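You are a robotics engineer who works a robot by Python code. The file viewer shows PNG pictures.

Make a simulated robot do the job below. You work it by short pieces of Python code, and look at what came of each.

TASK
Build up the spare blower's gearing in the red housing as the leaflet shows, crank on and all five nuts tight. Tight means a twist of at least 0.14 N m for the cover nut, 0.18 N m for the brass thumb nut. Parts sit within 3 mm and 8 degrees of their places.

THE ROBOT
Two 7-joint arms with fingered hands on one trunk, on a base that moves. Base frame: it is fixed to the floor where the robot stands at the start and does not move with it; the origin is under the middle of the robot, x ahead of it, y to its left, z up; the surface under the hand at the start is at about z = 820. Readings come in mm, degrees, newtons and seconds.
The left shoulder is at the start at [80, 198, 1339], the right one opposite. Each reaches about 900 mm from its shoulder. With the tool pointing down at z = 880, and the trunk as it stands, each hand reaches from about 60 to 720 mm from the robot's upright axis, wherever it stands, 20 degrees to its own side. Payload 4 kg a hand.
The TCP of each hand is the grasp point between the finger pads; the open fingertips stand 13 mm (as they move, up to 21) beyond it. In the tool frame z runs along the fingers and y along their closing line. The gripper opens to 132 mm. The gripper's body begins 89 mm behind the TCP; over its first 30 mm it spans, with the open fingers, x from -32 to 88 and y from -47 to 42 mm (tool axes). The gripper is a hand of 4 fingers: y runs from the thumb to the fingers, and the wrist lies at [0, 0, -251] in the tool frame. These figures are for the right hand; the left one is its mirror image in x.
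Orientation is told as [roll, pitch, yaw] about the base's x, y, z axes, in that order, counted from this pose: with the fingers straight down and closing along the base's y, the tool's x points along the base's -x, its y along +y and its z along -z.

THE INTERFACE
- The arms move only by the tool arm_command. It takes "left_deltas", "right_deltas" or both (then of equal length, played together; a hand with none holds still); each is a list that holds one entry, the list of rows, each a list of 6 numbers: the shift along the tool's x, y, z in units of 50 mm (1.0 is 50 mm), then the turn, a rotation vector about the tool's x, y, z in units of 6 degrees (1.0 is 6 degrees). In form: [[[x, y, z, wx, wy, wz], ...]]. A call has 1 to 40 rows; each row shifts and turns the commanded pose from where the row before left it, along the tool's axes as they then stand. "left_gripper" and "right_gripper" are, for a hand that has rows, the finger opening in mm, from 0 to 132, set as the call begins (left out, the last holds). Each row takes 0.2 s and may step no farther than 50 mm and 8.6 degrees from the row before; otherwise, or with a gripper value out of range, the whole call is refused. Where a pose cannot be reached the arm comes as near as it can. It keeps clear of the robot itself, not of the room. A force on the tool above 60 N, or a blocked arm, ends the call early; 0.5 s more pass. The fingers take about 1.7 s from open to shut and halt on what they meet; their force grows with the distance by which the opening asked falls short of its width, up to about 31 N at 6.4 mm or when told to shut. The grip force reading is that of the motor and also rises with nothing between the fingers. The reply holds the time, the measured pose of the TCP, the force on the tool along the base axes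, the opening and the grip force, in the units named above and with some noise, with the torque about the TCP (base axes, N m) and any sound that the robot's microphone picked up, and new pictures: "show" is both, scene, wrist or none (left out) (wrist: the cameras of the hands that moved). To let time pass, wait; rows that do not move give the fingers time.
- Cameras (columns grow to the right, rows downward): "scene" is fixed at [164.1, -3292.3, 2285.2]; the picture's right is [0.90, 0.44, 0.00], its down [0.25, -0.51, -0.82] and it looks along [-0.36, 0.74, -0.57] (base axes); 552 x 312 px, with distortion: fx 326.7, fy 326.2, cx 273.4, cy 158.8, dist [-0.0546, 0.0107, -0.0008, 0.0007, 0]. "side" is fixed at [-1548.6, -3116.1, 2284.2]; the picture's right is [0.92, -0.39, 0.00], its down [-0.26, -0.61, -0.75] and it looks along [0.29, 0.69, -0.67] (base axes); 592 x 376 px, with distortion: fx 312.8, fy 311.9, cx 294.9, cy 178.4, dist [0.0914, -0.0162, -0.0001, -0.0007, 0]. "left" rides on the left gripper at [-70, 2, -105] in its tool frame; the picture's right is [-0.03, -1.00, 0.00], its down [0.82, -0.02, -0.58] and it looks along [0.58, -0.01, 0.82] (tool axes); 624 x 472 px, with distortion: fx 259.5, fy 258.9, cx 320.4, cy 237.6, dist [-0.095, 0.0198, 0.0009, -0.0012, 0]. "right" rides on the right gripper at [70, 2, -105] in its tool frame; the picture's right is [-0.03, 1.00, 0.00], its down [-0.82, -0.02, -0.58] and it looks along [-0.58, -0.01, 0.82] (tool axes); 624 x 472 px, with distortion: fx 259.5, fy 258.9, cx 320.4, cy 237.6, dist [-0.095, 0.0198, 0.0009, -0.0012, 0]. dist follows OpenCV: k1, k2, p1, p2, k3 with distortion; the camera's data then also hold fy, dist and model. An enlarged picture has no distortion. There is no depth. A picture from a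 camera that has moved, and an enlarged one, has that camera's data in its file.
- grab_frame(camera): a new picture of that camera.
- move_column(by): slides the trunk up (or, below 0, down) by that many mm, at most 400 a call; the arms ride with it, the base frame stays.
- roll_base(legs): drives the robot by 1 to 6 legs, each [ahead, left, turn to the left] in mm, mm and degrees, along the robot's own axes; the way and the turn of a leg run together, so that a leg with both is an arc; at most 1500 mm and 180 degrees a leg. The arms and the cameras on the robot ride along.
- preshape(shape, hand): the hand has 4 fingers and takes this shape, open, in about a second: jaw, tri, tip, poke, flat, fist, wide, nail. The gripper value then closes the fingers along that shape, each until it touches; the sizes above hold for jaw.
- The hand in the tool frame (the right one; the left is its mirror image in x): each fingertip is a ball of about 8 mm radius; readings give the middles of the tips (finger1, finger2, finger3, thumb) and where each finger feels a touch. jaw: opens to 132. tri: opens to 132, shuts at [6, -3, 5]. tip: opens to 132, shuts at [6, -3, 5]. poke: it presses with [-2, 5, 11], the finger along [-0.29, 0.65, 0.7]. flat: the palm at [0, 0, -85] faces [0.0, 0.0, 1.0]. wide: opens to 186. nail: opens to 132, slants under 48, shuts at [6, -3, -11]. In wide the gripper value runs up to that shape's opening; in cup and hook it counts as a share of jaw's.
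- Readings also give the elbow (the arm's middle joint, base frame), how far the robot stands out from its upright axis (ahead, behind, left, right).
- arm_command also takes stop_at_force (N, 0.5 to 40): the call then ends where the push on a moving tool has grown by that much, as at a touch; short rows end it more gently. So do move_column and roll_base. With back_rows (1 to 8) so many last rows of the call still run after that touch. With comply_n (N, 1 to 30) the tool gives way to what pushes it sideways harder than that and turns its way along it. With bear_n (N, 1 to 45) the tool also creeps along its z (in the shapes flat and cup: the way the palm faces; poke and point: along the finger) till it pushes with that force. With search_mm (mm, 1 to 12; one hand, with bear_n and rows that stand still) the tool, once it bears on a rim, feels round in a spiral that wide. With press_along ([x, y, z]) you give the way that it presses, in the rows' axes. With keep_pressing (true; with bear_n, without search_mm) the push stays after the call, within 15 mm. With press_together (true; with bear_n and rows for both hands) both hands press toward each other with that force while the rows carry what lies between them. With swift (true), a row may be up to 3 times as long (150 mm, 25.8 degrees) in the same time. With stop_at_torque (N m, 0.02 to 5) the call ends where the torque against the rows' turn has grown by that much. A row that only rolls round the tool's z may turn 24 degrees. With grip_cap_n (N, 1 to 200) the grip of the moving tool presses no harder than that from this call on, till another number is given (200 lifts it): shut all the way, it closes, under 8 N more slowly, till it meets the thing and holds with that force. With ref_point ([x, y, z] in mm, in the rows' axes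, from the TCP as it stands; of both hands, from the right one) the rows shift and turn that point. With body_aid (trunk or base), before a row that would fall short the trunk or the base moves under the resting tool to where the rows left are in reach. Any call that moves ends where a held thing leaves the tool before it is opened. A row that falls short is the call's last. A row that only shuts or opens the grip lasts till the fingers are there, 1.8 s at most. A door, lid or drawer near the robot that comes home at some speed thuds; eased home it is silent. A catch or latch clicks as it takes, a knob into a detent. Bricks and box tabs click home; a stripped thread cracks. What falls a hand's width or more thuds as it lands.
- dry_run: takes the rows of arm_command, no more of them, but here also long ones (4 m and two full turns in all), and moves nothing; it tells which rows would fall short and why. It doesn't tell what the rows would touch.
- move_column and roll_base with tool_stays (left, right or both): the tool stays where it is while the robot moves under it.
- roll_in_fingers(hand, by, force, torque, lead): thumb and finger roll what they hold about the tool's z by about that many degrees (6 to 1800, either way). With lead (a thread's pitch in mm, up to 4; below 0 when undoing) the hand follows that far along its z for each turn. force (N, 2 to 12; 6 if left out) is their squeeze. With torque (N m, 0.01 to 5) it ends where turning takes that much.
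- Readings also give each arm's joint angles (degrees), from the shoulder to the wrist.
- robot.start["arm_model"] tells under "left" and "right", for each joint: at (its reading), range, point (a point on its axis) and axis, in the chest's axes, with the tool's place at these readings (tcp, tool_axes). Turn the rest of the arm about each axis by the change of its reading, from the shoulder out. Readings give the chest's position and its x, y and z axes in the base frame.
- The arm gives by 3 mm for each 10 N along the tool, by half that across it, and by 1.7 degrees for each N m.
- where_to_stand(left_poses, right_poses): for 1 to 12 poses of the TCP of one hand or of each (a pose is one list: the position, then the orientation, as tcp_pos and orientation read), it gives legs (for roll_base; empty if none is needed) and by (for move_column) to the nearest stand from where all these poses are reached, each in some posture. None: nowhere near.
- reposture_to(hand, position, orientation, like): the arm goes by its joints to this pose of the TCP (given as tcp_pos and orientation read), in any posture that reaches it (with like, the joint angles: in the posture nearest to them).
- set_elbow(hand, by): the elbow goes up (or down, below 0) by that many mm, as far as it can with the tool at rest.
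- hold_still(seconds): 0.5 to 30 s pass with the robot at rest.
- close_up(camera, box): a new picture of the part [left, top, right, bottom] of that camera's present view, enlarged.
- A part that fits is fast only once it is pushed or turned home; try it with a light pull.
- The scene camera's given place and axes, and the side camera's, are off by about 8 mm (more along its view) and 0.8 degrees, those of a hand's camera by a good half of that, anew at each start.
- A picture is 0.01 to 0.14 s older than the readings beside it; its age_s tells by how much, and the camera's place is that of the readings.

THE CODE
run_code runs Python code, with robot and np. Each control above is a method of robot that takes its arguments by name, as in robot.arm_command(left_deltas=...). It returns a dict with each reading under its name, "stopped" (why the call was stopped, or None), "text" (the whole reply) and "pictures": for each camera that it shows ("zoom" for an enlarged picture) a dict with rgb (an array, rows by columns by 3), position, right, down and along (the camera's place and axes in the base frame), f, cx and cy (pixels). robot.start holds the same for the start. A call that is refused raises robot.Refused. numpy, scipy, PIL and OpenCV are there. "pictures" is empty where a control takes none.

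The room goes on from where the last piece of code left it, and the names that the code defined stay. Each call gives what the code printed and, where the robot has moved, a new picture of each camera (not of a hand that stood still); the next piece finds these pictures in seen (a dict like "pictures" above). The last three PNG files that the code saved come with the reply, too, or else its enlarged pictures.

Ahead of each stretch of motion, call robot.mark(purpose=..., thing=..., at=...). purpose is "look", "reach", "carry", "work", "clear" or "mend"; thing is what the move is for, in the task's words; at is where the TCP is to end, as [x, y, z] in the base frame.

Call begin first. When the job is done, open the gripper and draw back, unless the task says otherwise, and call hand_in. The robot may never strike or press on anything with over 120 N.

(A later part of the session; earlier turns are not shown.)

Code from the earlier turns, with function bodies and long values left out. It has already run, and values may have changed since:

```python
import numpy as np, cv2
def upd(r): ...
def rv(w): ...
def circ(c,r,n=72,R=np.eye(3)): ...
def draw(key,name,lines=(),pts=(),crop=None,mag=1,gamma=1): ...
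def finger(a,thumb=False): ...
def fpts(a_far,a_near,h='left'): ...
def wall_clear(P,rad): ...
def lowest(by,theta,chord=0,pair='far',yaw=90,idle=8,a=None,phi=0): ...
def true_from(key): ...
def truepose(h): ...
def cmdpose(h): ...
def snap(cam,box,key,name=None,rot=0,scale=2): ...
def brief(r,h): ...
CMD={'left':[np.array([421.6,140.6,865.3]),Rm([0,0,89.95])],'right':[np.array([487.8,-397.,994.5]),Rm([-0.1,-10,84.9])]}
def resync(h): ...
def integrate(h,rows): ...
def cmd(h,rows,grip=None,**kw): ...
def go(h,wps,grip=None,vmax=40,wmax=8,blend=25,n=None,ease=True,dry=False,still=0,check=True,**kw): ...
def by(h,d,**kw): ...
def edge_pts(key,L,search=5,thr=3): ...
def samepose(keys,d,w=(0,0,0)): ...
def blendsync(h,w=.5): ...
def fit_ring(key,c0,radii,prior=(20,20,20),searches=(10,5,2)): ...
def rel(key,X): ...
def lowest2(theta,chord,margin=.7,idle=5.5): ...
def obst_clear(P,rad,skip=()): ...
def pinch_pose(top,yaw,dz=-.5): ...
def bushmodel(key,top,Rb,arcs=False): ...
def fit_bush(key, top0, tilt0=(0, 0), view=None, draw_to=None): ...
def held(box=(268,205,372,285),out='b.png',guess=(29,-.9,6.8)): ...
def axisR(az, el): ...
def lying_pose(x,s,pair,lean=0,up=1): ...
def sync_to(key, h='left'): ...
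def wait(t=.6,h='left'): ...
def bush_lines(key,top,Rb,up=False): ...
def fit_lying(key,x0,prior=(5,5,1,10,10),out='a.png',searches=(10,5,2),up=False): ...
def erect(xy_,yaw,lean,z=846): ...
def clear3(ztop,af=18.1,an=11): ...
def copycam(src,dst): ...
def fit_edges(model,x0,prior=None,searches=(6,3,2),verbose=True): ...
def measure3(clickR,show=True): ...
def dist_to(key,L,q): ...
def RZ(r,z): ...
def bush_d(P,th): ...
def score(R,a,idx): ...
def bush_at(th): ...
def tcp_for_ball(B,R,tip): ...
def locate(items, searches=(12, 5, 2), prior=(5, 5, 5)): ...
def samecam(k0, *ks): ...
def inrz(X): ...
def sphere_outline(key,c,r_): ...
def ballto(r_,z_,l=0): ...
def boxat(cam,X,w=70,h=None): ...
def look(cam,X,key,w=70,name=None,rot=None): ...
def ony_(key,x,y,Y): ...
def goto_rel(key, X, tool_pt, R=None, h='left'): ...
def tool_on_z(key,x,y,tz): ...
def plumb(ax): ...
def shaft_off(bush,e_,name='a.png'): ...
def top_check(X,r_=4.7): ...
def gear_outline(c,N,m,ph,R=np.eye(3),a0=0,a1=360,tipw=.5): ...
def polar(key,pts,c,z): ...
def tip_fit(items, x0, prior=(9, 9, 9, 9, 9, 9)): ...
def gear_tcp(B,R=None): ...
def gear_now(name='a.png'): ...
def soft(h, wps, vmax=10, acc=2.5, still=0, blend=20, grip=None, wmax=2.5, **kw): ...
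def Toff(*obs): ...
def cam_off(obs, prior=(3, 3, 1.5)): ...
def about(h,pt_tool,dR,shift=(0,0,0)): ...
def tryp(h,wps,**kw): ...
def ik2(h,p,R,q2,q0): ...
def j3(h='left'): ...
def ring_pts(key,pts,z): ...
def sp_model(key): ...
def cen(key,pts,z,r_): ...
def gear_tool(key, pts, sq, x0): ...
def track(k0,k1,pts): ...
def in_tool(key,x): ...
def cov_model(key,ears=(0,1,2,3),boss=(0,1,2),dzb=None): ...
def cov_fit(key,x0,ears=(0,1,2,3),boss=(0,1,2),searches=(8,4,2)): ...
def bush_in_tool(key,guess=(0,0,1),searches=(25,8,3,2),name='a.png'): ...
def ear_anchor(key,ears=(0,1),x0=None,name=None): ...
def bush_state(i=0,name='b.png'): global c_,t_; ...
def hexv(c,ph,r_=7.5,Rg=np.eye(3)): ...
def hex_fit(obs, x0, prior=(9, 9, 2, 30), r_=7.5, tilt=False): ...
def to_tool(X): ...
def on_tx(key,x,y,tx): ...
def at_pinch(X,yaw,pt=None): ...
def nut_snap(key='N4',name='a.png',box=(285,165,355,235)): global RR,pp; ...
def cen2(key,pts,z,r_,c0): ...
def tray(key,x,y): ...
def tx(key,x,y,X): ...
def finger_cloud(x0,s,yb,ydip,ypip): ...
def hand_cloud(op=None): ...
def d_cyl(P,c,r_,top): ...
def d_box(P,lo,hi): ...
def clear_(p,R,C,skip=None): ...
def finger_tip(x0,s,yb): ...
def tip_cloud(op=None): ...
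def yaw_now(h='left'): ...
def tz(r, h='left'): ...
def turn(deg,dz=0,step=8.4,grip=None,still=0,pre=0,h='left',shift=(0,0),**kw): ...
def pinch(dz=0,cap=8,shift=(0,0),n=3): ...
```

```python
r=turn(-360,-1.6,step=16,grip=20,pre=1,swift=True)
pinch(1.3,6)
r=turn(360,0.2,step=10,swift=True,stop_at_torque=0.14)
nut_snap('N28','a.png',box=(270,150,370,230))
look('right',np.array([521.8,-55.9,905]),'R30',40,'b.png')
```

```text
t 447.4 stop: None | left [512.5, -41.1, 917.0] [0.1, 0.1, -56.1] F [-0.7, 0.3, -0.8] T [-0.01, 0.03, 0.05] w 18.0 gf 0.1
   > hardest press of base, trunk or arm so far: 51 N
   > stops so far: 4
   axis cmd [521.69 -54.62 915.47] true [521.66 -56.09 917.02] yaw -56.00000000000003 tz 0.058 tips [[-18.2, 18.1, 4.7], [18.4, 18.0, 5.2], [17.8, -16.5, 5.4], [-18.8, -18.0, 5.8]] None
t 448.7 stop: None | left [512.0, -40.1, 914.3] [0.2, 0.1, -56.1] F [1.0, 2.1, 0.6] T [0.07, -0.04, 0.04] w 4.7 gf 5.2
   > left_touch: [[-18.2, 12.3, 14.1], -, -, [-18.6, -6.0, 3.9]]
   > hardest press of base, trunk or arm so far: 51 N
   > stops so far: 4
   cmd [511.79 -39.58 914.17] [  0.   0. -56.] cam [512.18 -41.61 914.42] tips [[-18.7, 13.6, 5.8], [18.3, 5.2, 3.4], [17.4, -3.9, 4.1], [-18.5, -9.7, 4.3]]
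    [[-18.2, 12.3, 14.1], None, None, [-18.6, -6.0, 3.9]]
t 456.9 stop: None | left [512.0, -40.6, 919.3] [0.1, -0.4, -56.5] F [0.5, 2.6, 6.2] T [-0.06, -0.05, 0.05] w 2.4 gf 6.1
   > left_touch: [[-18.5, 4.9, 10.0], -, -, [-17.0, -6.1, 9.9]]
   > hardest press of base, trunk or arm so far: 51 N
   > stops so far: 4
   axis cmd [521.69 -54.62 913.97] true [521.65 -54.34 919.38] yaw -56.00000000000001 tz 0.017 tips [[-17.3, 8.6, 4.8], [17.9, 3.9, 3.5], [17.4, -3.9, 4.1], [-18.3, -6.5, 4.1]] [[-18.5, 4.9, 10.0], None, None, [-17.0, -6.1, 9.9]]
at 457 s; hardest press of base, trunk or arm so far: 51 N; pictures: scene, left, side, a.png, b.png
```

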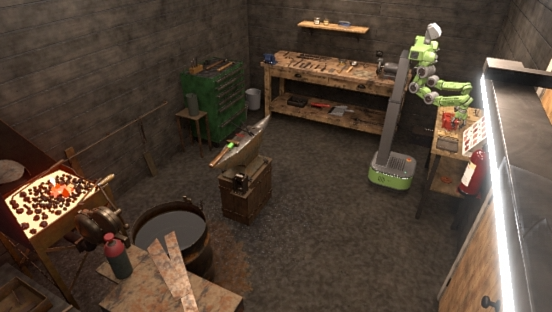

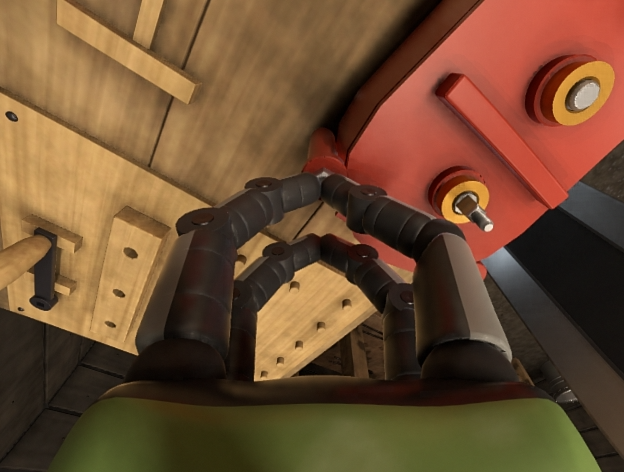

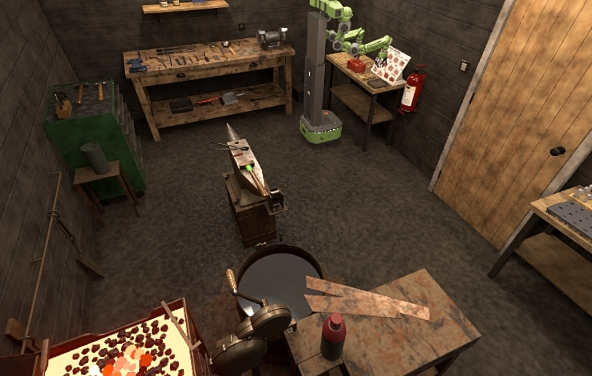

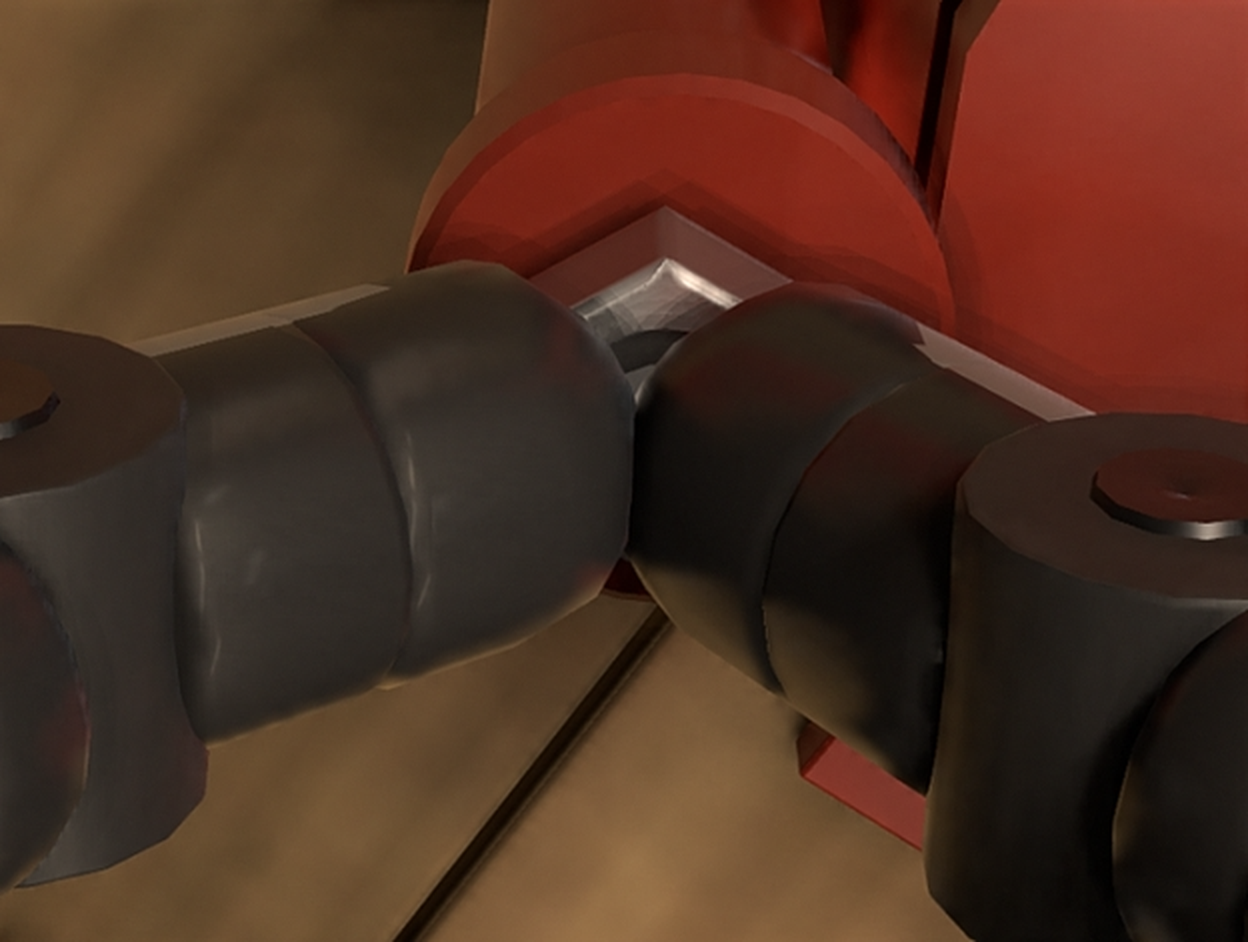

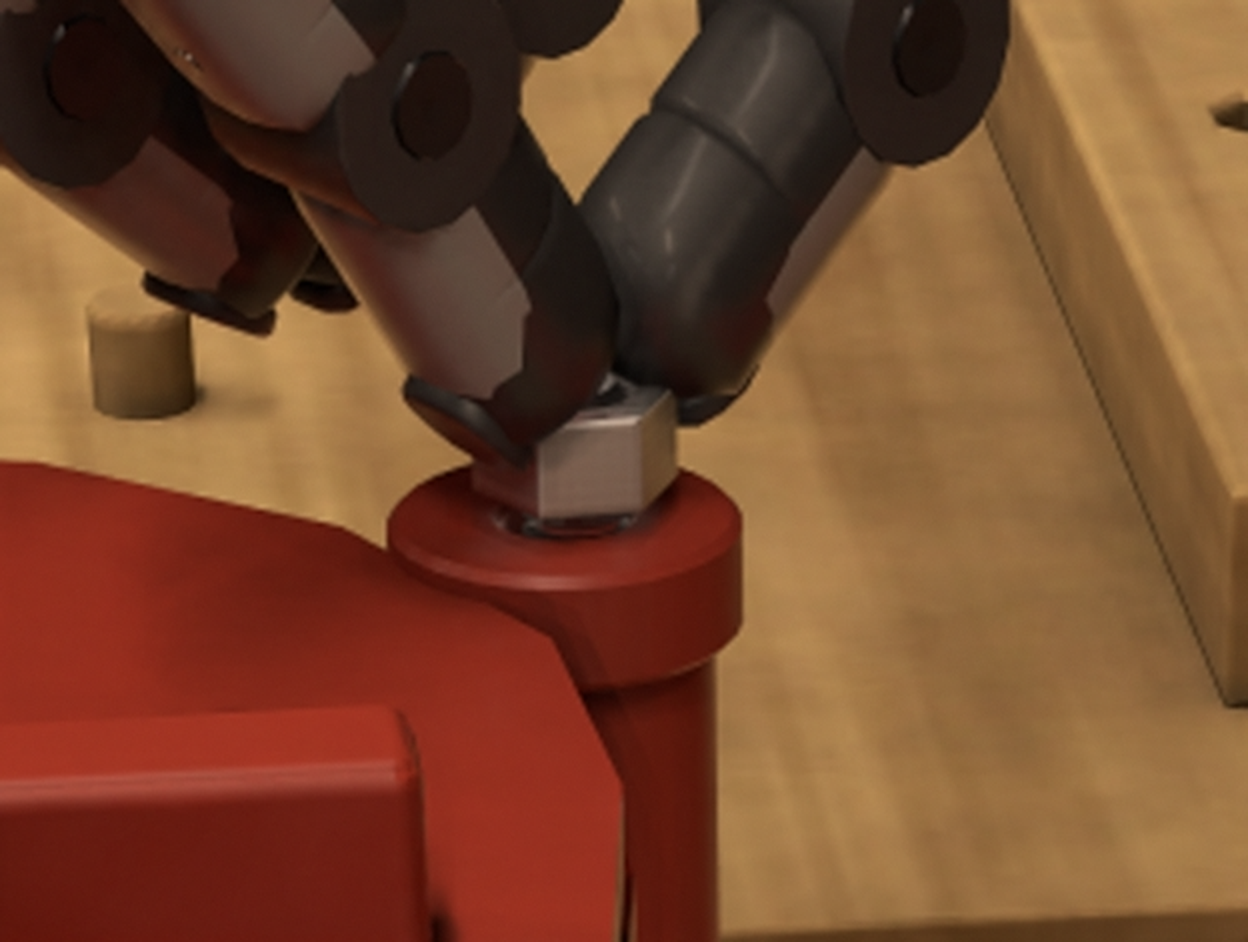

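```python
r=turn(-300,-13,step=16,grip=20,pre=2,swift=True)
r=upd(robot.preshape(shape='nail',hand='left'));brief(r,'left')
S=np.r_[521.7,-54.9]
print([round(clear_(*at_pinch([*S,912],y),hand_cloud(20),'FL')) for y in range(244,305,10)])
go('left',[at_pinch([*S,925],250)],grip=20,n=6)
go('left',[at_pinch([*S,912],304)],wmax=8.4,still=1)
nut_snap('N29','a.png',box=(270,150,370,230))
look('right',np.array([521.8,-55.9,905]),'R31',40,'b.png')
```

```text
t 463.2 stop: None | left [531.3, -39.2, 927.7] [0.0, 0.1, -116.3] F [-0.8, -0.2, -0.1] T [-0.01, 0.02, 0.01] w 21.2 gf 0.0
   > hardest press of base, trunk or arm so far: 51 N
   > stops so far: 4
   axis cmd [521.69 -54.62 926.97] true [521.04 -54.63 928.24] yaw -115.99999999999996 tz 0.021 tips [[-18.1, 18.2, 4.8], [17.5, 18.2, 5.2], [18.5, -17.9, 5.1], [-19.5, -17.4, 3.8]] None
t 464.1 stop: None | left [532.5, -38.6, 927.6] [0.0, 0.1, -116.3] F [-0.9, -0.1, -0.6] T [0.0, 0.01, -0.01] w 124.4 gf 0.0
   > hardest press of base, trunk or arm so far: 51 N
   > stops so far: 4
[39, 33, 27, 22, 19, 15, 14]
t 465.9 stop: None | left [528.3, -40.0, 927.3] [-0.2, 0.0, -110.0] F [1.1, -0.6, -0.8] T [0.01, -0.03, -0.02] w 40.9 gf 0.0
   > hardest press of base, trunk or arm so far: 51 N
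   > stops so far: 4
   cmd [528.14 -38.09 925.  ] [   0.    0. -110.] cam [528.06 -39.68 926.98] tips [[-17.3, 22.9, -10.4], [18.3, 21.5, -11.3], [17.9, -21.7, -10.9], [-19.2, -31.1, -10.3]]
t 468.3 stop: None | left [512.0, -39.3, 913.3] [0.1, 0.1, -56.0] F [0.2, -0.8, 0.4] T [0.02, 0.04, -0.02] w 20.2 gf 0.0
   > hardest press of base, trunk or arm so far: 51 N
   > stops so far: 4
   cmd [511.88 -39.81 912.  ] [  0.   0. -56.] cam [512.63 -41.34 913.84] tips [[-18.3, 17.7, -10.9], [18.6, 18.3, -10.8], [17.9, -18.9, -10.7], [-18.7, -17.5, -11.5]]
at 468 s; hardest press of base, trunk or arm so far: 51 N; pictures: scene, left, side, a.png, b.png
```

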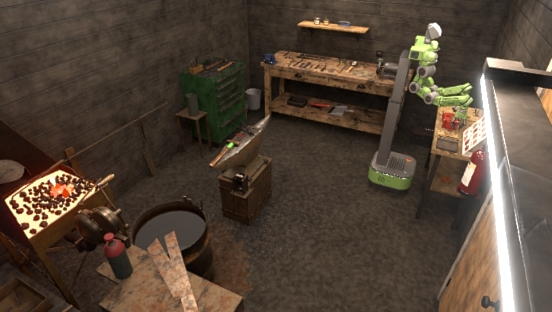

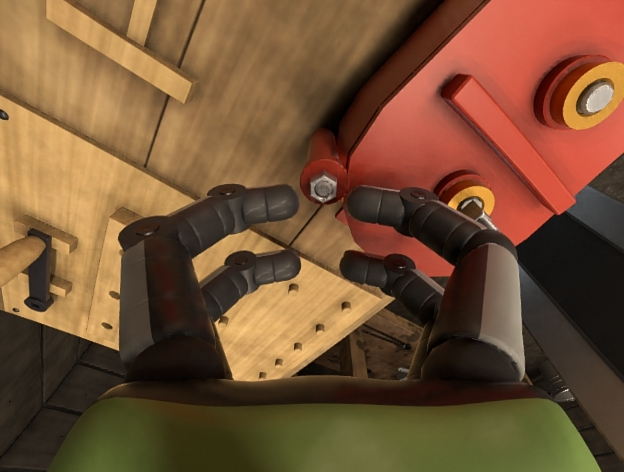

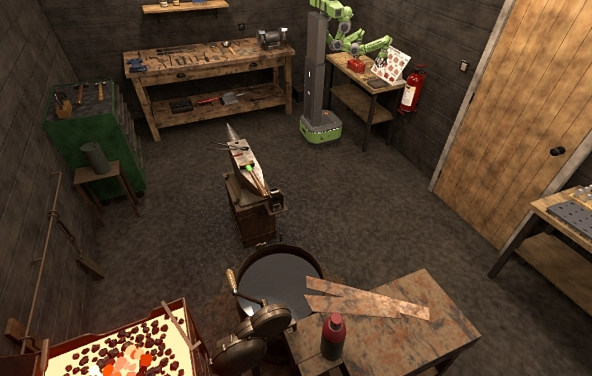

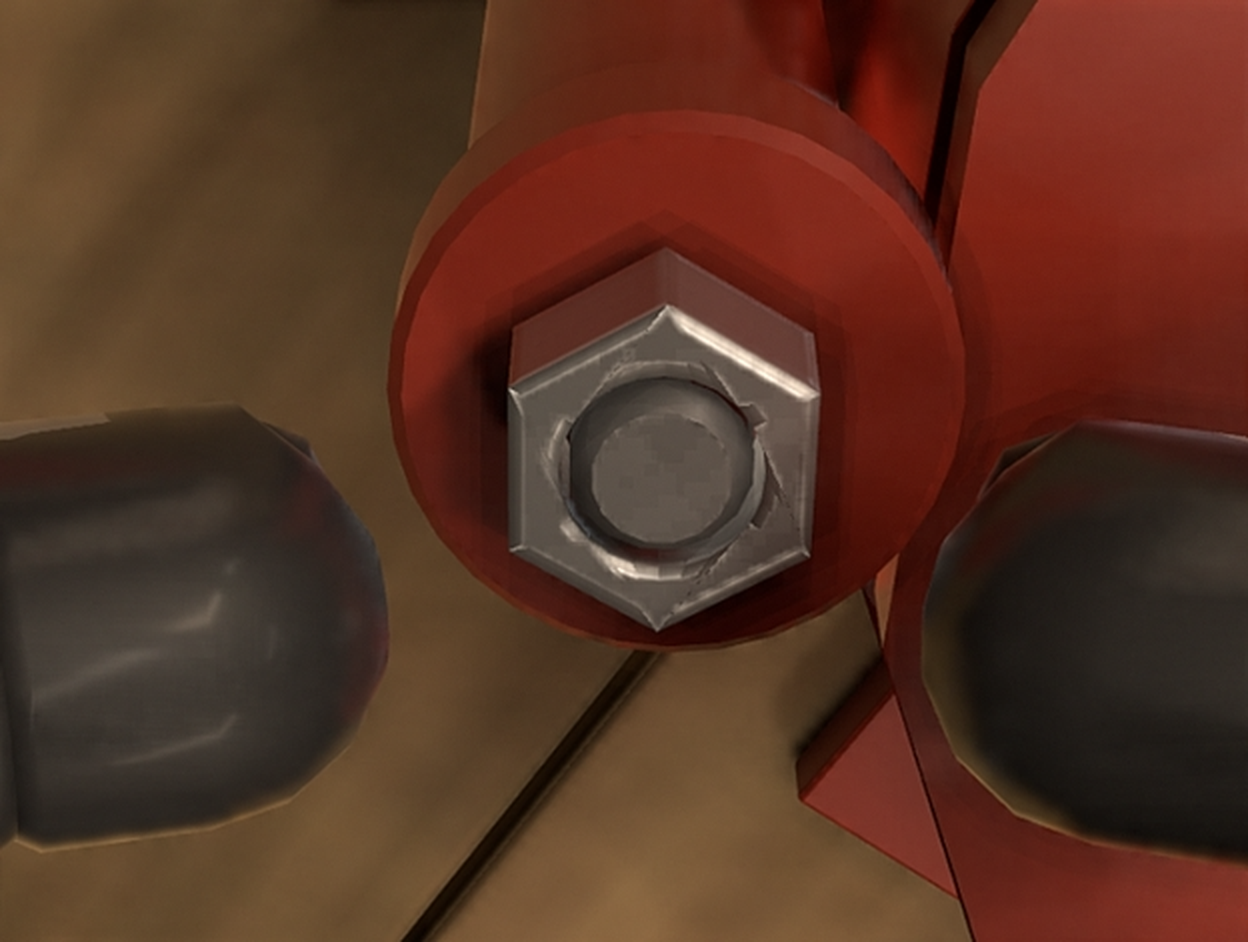

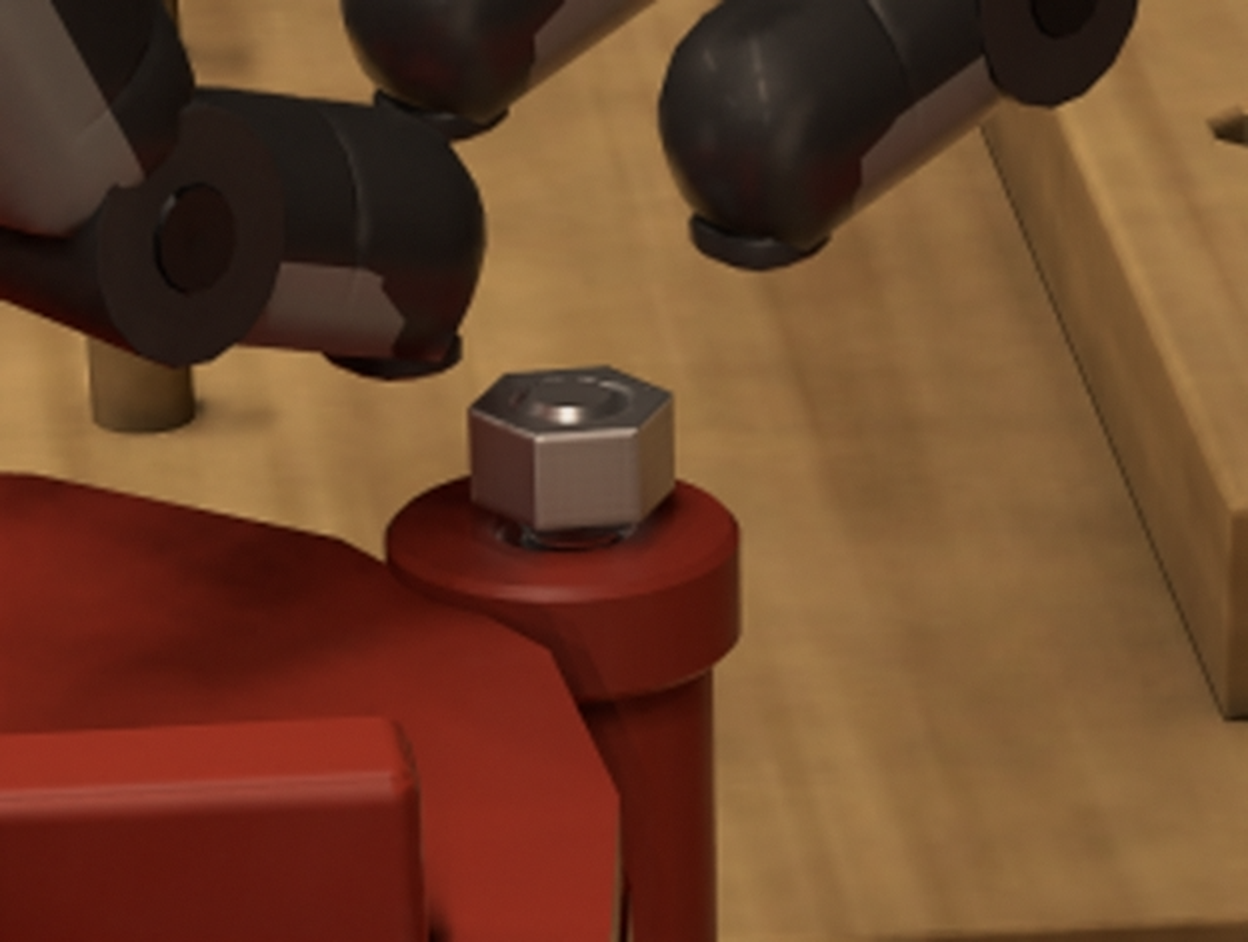

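```python
x=hex_fit([('N29',[(666,306),(820,396),(810,554),(657,631),(510,550),(510,391)],0),('N29',[(666,248),(813,333),(513,328)],-6.5)],[521.8,-55.9,908,4],prior=(9,9,3,40));print(to_tool(x[:3]))
x2=hex_fit([('R31',[(469,411),(535,435),(638,430),(673,394),(608,366),(506,373)],0),('R31',[(537,531),(640,526),(675,487)],-6.5)],[521.8,-55.9,908,4],prior=(3,1,9,40))
for zz in (899.5,900.5):
    draw('R31','b.png' if zz<900 else 'c.png',lines=[hexv(x2[:3],x2[3]),hexv(x2[:3]-[0,0,6.5],x2[3]),circ([x2[0]-.5,x2[1],x2[2]-6.5-(2.0 if zz<900 else 1.0)],12.3)],crop=(350,330,780,650),mag=3)
```

```text
hex [521.47 -55.61 907.87   4.03] rms 1.0
[-16.77  -0.65   5.98]
   hex [521.59 -55.64 909.47   4.12] rms 1.1
at 468 s; hardest press of base, trunk or arm so far: 51 N; pictures: b.png, c.png
```

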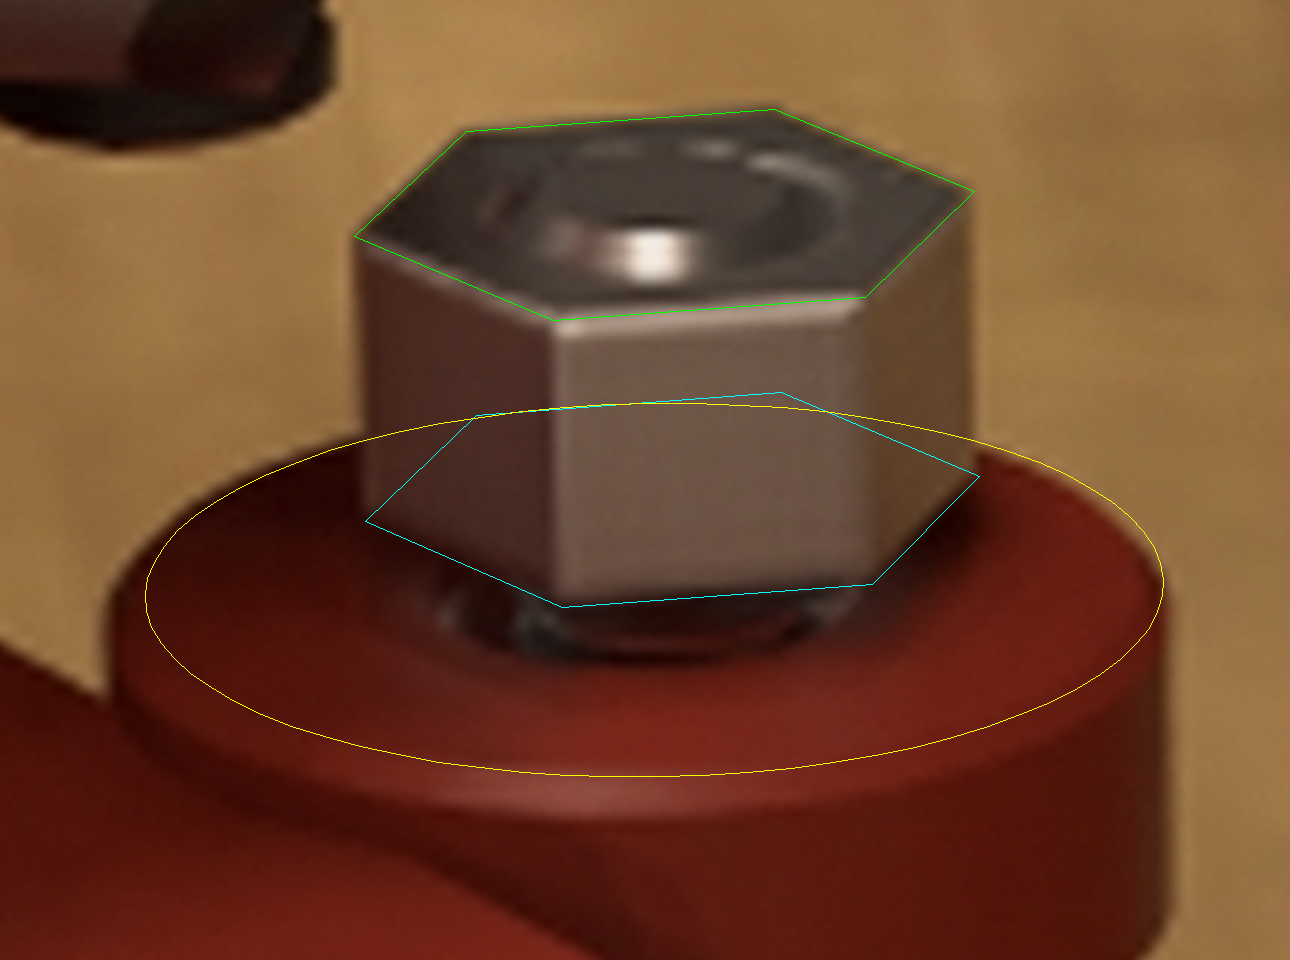

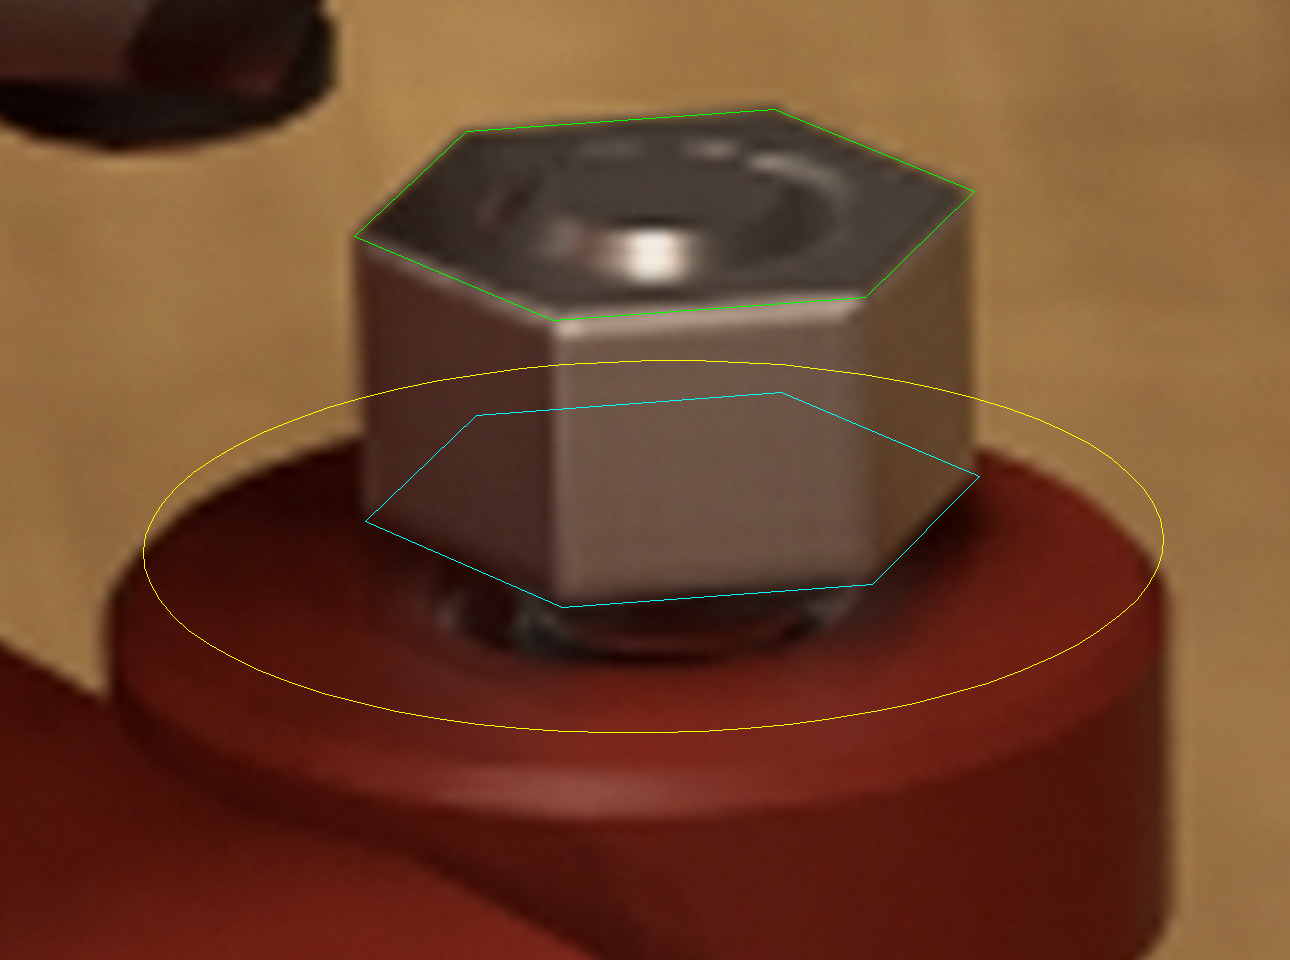

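```python
S=np.r_[521.6,-54.6]
go('left',[at_pinch([*S,897.3],304)],vmax=4,stop_at_force=2.5)
print(truepose('left')[0])
pinch(0,8)
nut_snap('N30','c.png',box=(270,160,370,240))
r=turn(180,0,stop_at_torque=0.14)
nut_snap('N31','a.png',box=(270,160,370,240))
look('right',np.array([521.8,-55.9,905]),'R32',40,'b.png')
```

```text
t 469.9 stop: None | left [511.5, -40.8, 898.9] [0.1, 0.2, -56.2] F [1.0, -0.3, 0.1] T [-0.03, -0.04, 0.01] w 20.2 gf 0.0
   > hardest press of base, trunk or arm so far: 51 N
   > stops so far: 4
   cmd [511.78 -39.51 897.3 ] [  0.   0. -56.] cam [511.97 -40.47 898.65] tips [[-18.3, 17.7, -10.9], [18.6, 18.3, -10.8], [17.9, -18.9, -10.7], [-18.7, -17.5, -11.5]]
[511.97 -40.47 898.65]
t 471.4 stop: None | left [511.7, -40.6, 898.8] [0.1, 0.2, -56.2] F [1.2, -0.2, 0.0] T [-0.03, 0.0, 0.0] w 4.8 gf 8.3
   > left_mean force: [0.15, 0.19, -0.04]
   > left_touch: [[-19.2, 6.2, -10.4], -, -, [-19.1, -7.2, -12.0]]
   > right_mean force: [-0.18, -0.1, 0.05]
   > hardest press of base, trunk or arm so far: 51 N
   > stops so far: 4
   cmd [511.78 -39.51 897.3 ] [  0.   0. -56.] cam [512.2  -40.34 898.45] tips [[-18.3, 10.5, -11.1], [18.2, 6.0, -12.5], [17.3, -5.7, -11.9], [-19.1, -13.1, -11.8]]
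    [[-19.2, 6.2, -10.4], None, None, [-19.1, -7.2, -12.0]]
t 476.4 stop: None | left [532.5, -70.5, 899.8] [0.1, 0.2, 123.8] F [1.4, -3.2, 0.9] T [-0.01, -0.02, 0.01] w 4.4 gf 7.7
   > left_touch: [[-19.0, 6.0, -9.7], -, -, [-18.1, -6.8, -10.0]]
   > hardest press of base, trunk or arm so far: 51 N
   > stops so far: 4
   axis cmd [521.68 -54.54 897.3 ] true [522.48 -55.21 898.35] yaw 124.00000000000003 tz -0.001 tips [[-16.9, 11.8, -11.6], [18.2, 6.0, -12.5], [17.3, -5.7, -11.9], [-19.2, -11.7, -11.5]] [[-19.0, 6.0, -9.7], None, None, [-18.1, -6.8, -10.0]]
at 476 s; hardest press of base, trunk or arm so far: 51 N; pictures: scene, left, side, c.png, a.png, b.png
```

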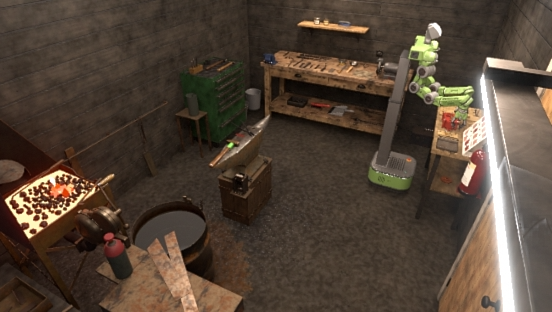

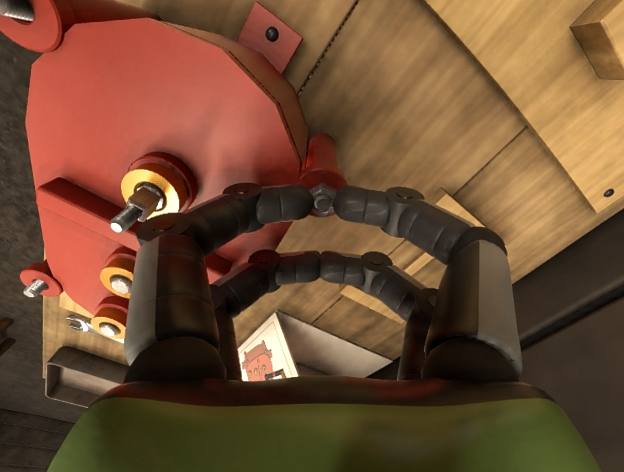

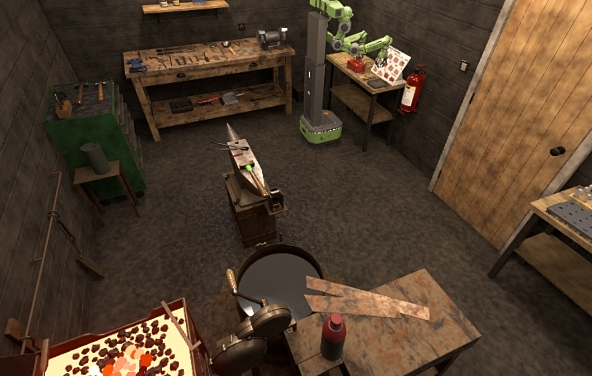

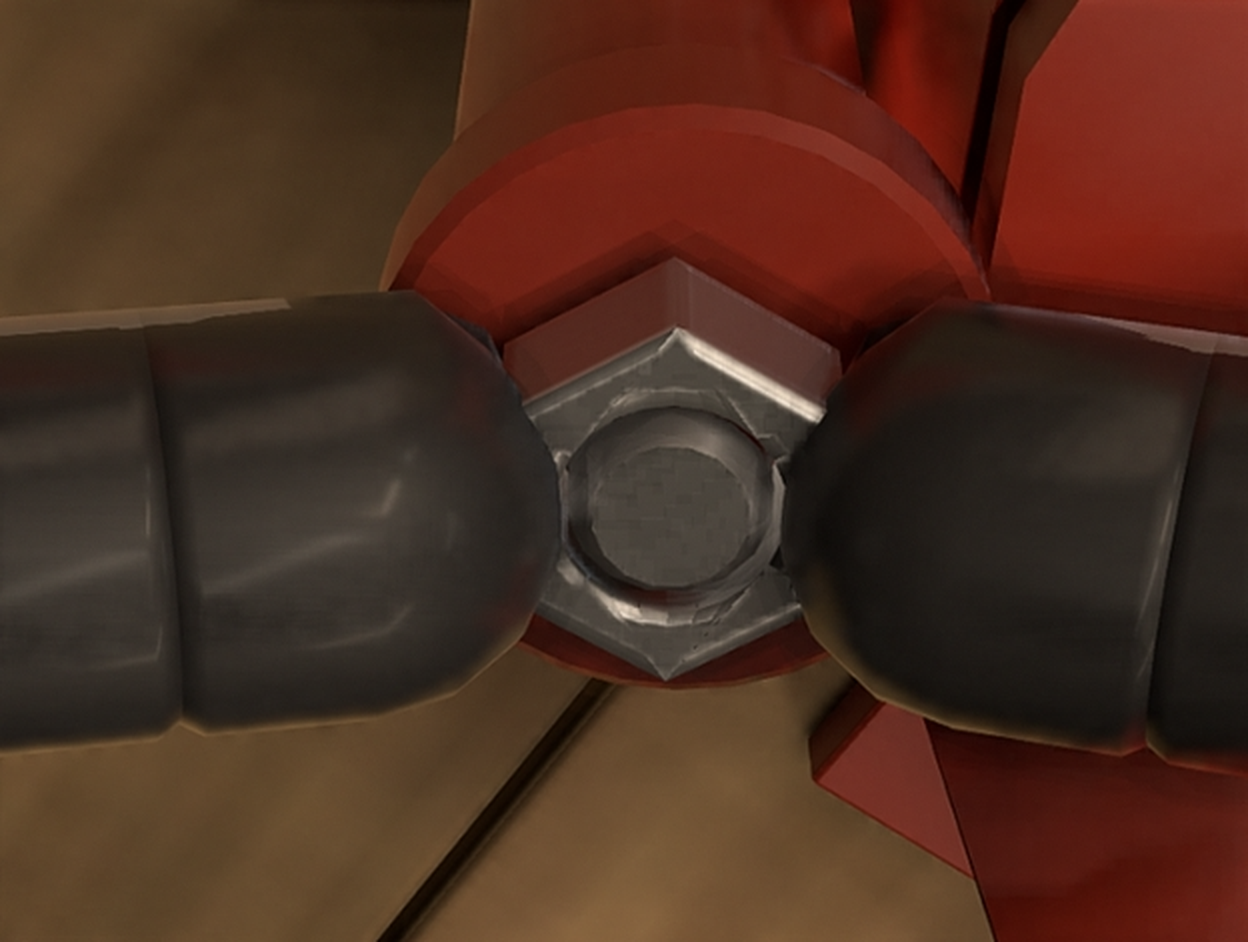

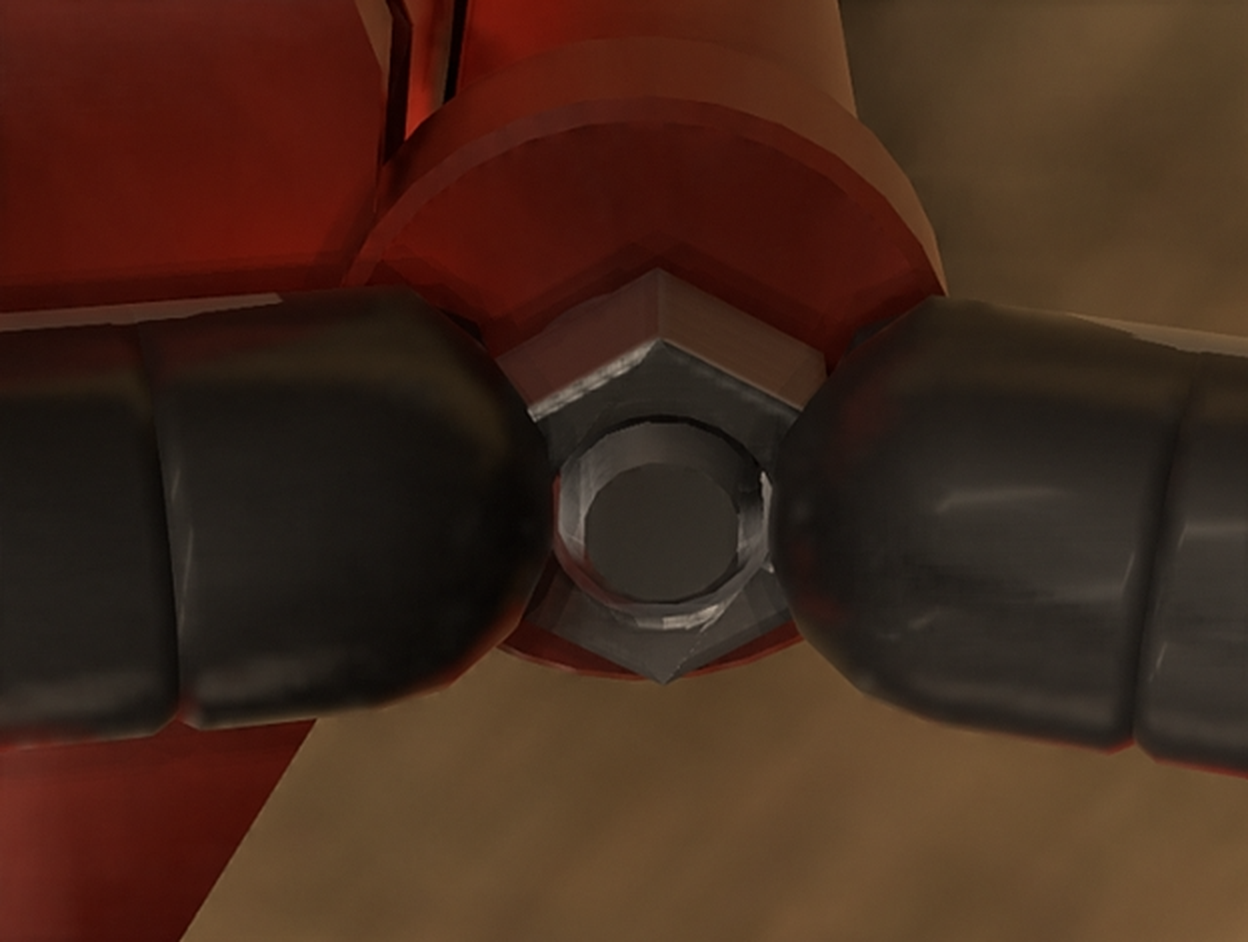

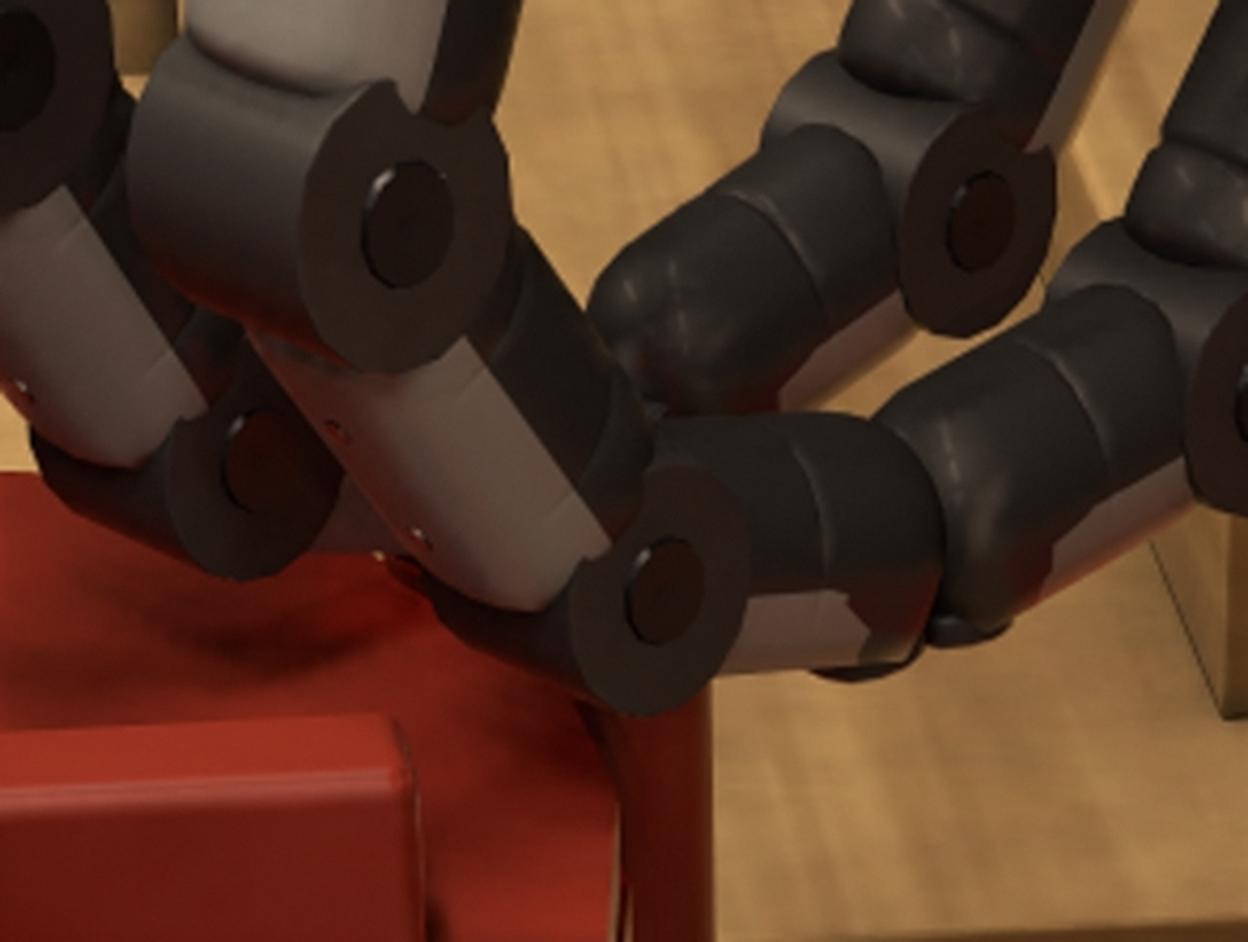

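```python
print([round(clear_(*at_pinch([521.8,-55.9,898.5],y),hand_cloud(17),'FL')) for y in range(110,305,10)])
r=turn(-180,-0.8,step=16,grip=17,pre=1,swift=True,shift=(0.3,-0.4))
pinch(1.1,8)
r=turn(180,0,stop_at_torque=0.14)
nut_snap('N32','a.png',box=(270,160,370,240))
if not r['stopped']:
    r=turn(-180,-0.8,step=16,grip=17,pre=1,swift=True)
    nut_snap('N33','c.png',box=(270,160,370,240))
    look('right',np.array([521.8,-55.9,905]),'R33',40,'b.png')
```

```text
[5, 2, 6, 12, 20, 17, 16, 19, 23, 28, 33, 40, 43, 37, 31, 25, 20, 14, 9, 8]
t 480.4 stop: None | left [511.5, -40.7, 900.3] [0.0, 0.1, -55.9] F [-0.4, 0.0, 0.6] T [-0.03, 0.0, -0.01] w 17.3 gf 0.0
   > hardest press of base, trunk or arm so far: 51 N
   > stops so far: 4
   axis cmd [521.98 -54.94 898.1 ] true [522.49 -56.25 900.19] yaw -55.99999999999998 tz -0.004 tips [[-17.8, 15.4, -10.9], [17.4, 15.9, -10.8], [18.0, -15.4, -11.1], [-19.5, -17.0, -10.3]] None
t 481.7 stop: None | left [511.7, -40.2, 900.5] [0.2, 0.0, -56.1] F [1.3, 0.2, 2.2] T [0.01, -0.01, -0.01] w 5.2 gf 8.1
   > left_touch: [[-20.0, 6.3, -6.1], -, -, [-18.7, -6.4, -8.1]]
   > hardest press of base, trunk or arm so far: 51 N
   > stops so far: 4
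   cmd [512.08 -39.91 897.  ] [  0.   0. -56.] cam [512.74 -41.54 899.85] tips [[-18.2, 12.0, -10.8], [17.9, 5.6, -11.7], [17.9, -6.3, -12.0], [-18.6, -12.3, -12.1]]
    [[-20.0, 6.3, -6.1], None, None, [-18.7, -6.4, -8.1]]
t 486.9 stop: None | left [532.0, -71.0, 900.0] [-0.3, 0.1, 123.7] F [-0.8, 3.1, 3.4] T [0.04, 0.0, -0.04] w 4.3 gf 7.9
   > left_touch: [[-20.5, 5.6, -7.7], -, -, [-18.5, -7.1, -7.0]]
   > hardest press of base, trunk or arm so far: 51 N
   > stops so far: 4
   axis cmd [521.98 -54.94 897.  ] true [523.15 -55.23 899.47] yaw 124.00000000000003 tz -0.021 tips [[-18.2, 12.0, -10.8], [17.9, 5.6, -11.7], [17.9, -6.3, -12.0], [-18.7, -11.8, -10.9]] [[-20.5, 5.6, -7.7], None, None, [-18.5, -7.1, -7.0]]
t 491.7 stop: None | left [512.6, -40.7, 900.5] [0.2, 0.0, -56.0] F [0.0, 0.0, 0.4] T [0.0, 0.02, 0.02] w 17.0 gf 0.0
   > hardest press of base, trunk or arm so far: 51 N
   > stops so far: 4
   axis cmd [521.98 -54.94 897.8 ] true [521.56 -56.93 900.71] yaw -55.99999999999998 tz 0.020 tips [[-17.2, 17.4, -11.8], [17.1, 16.6, -10.6], [17.6, -16.2, -11.1], [-19.2, -17.0, -10.8]] None
at 492 s; hardest press of base, trunk or arm so far: 51 N; pictures: scene, left, side, a.png, c.png, b.png
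```

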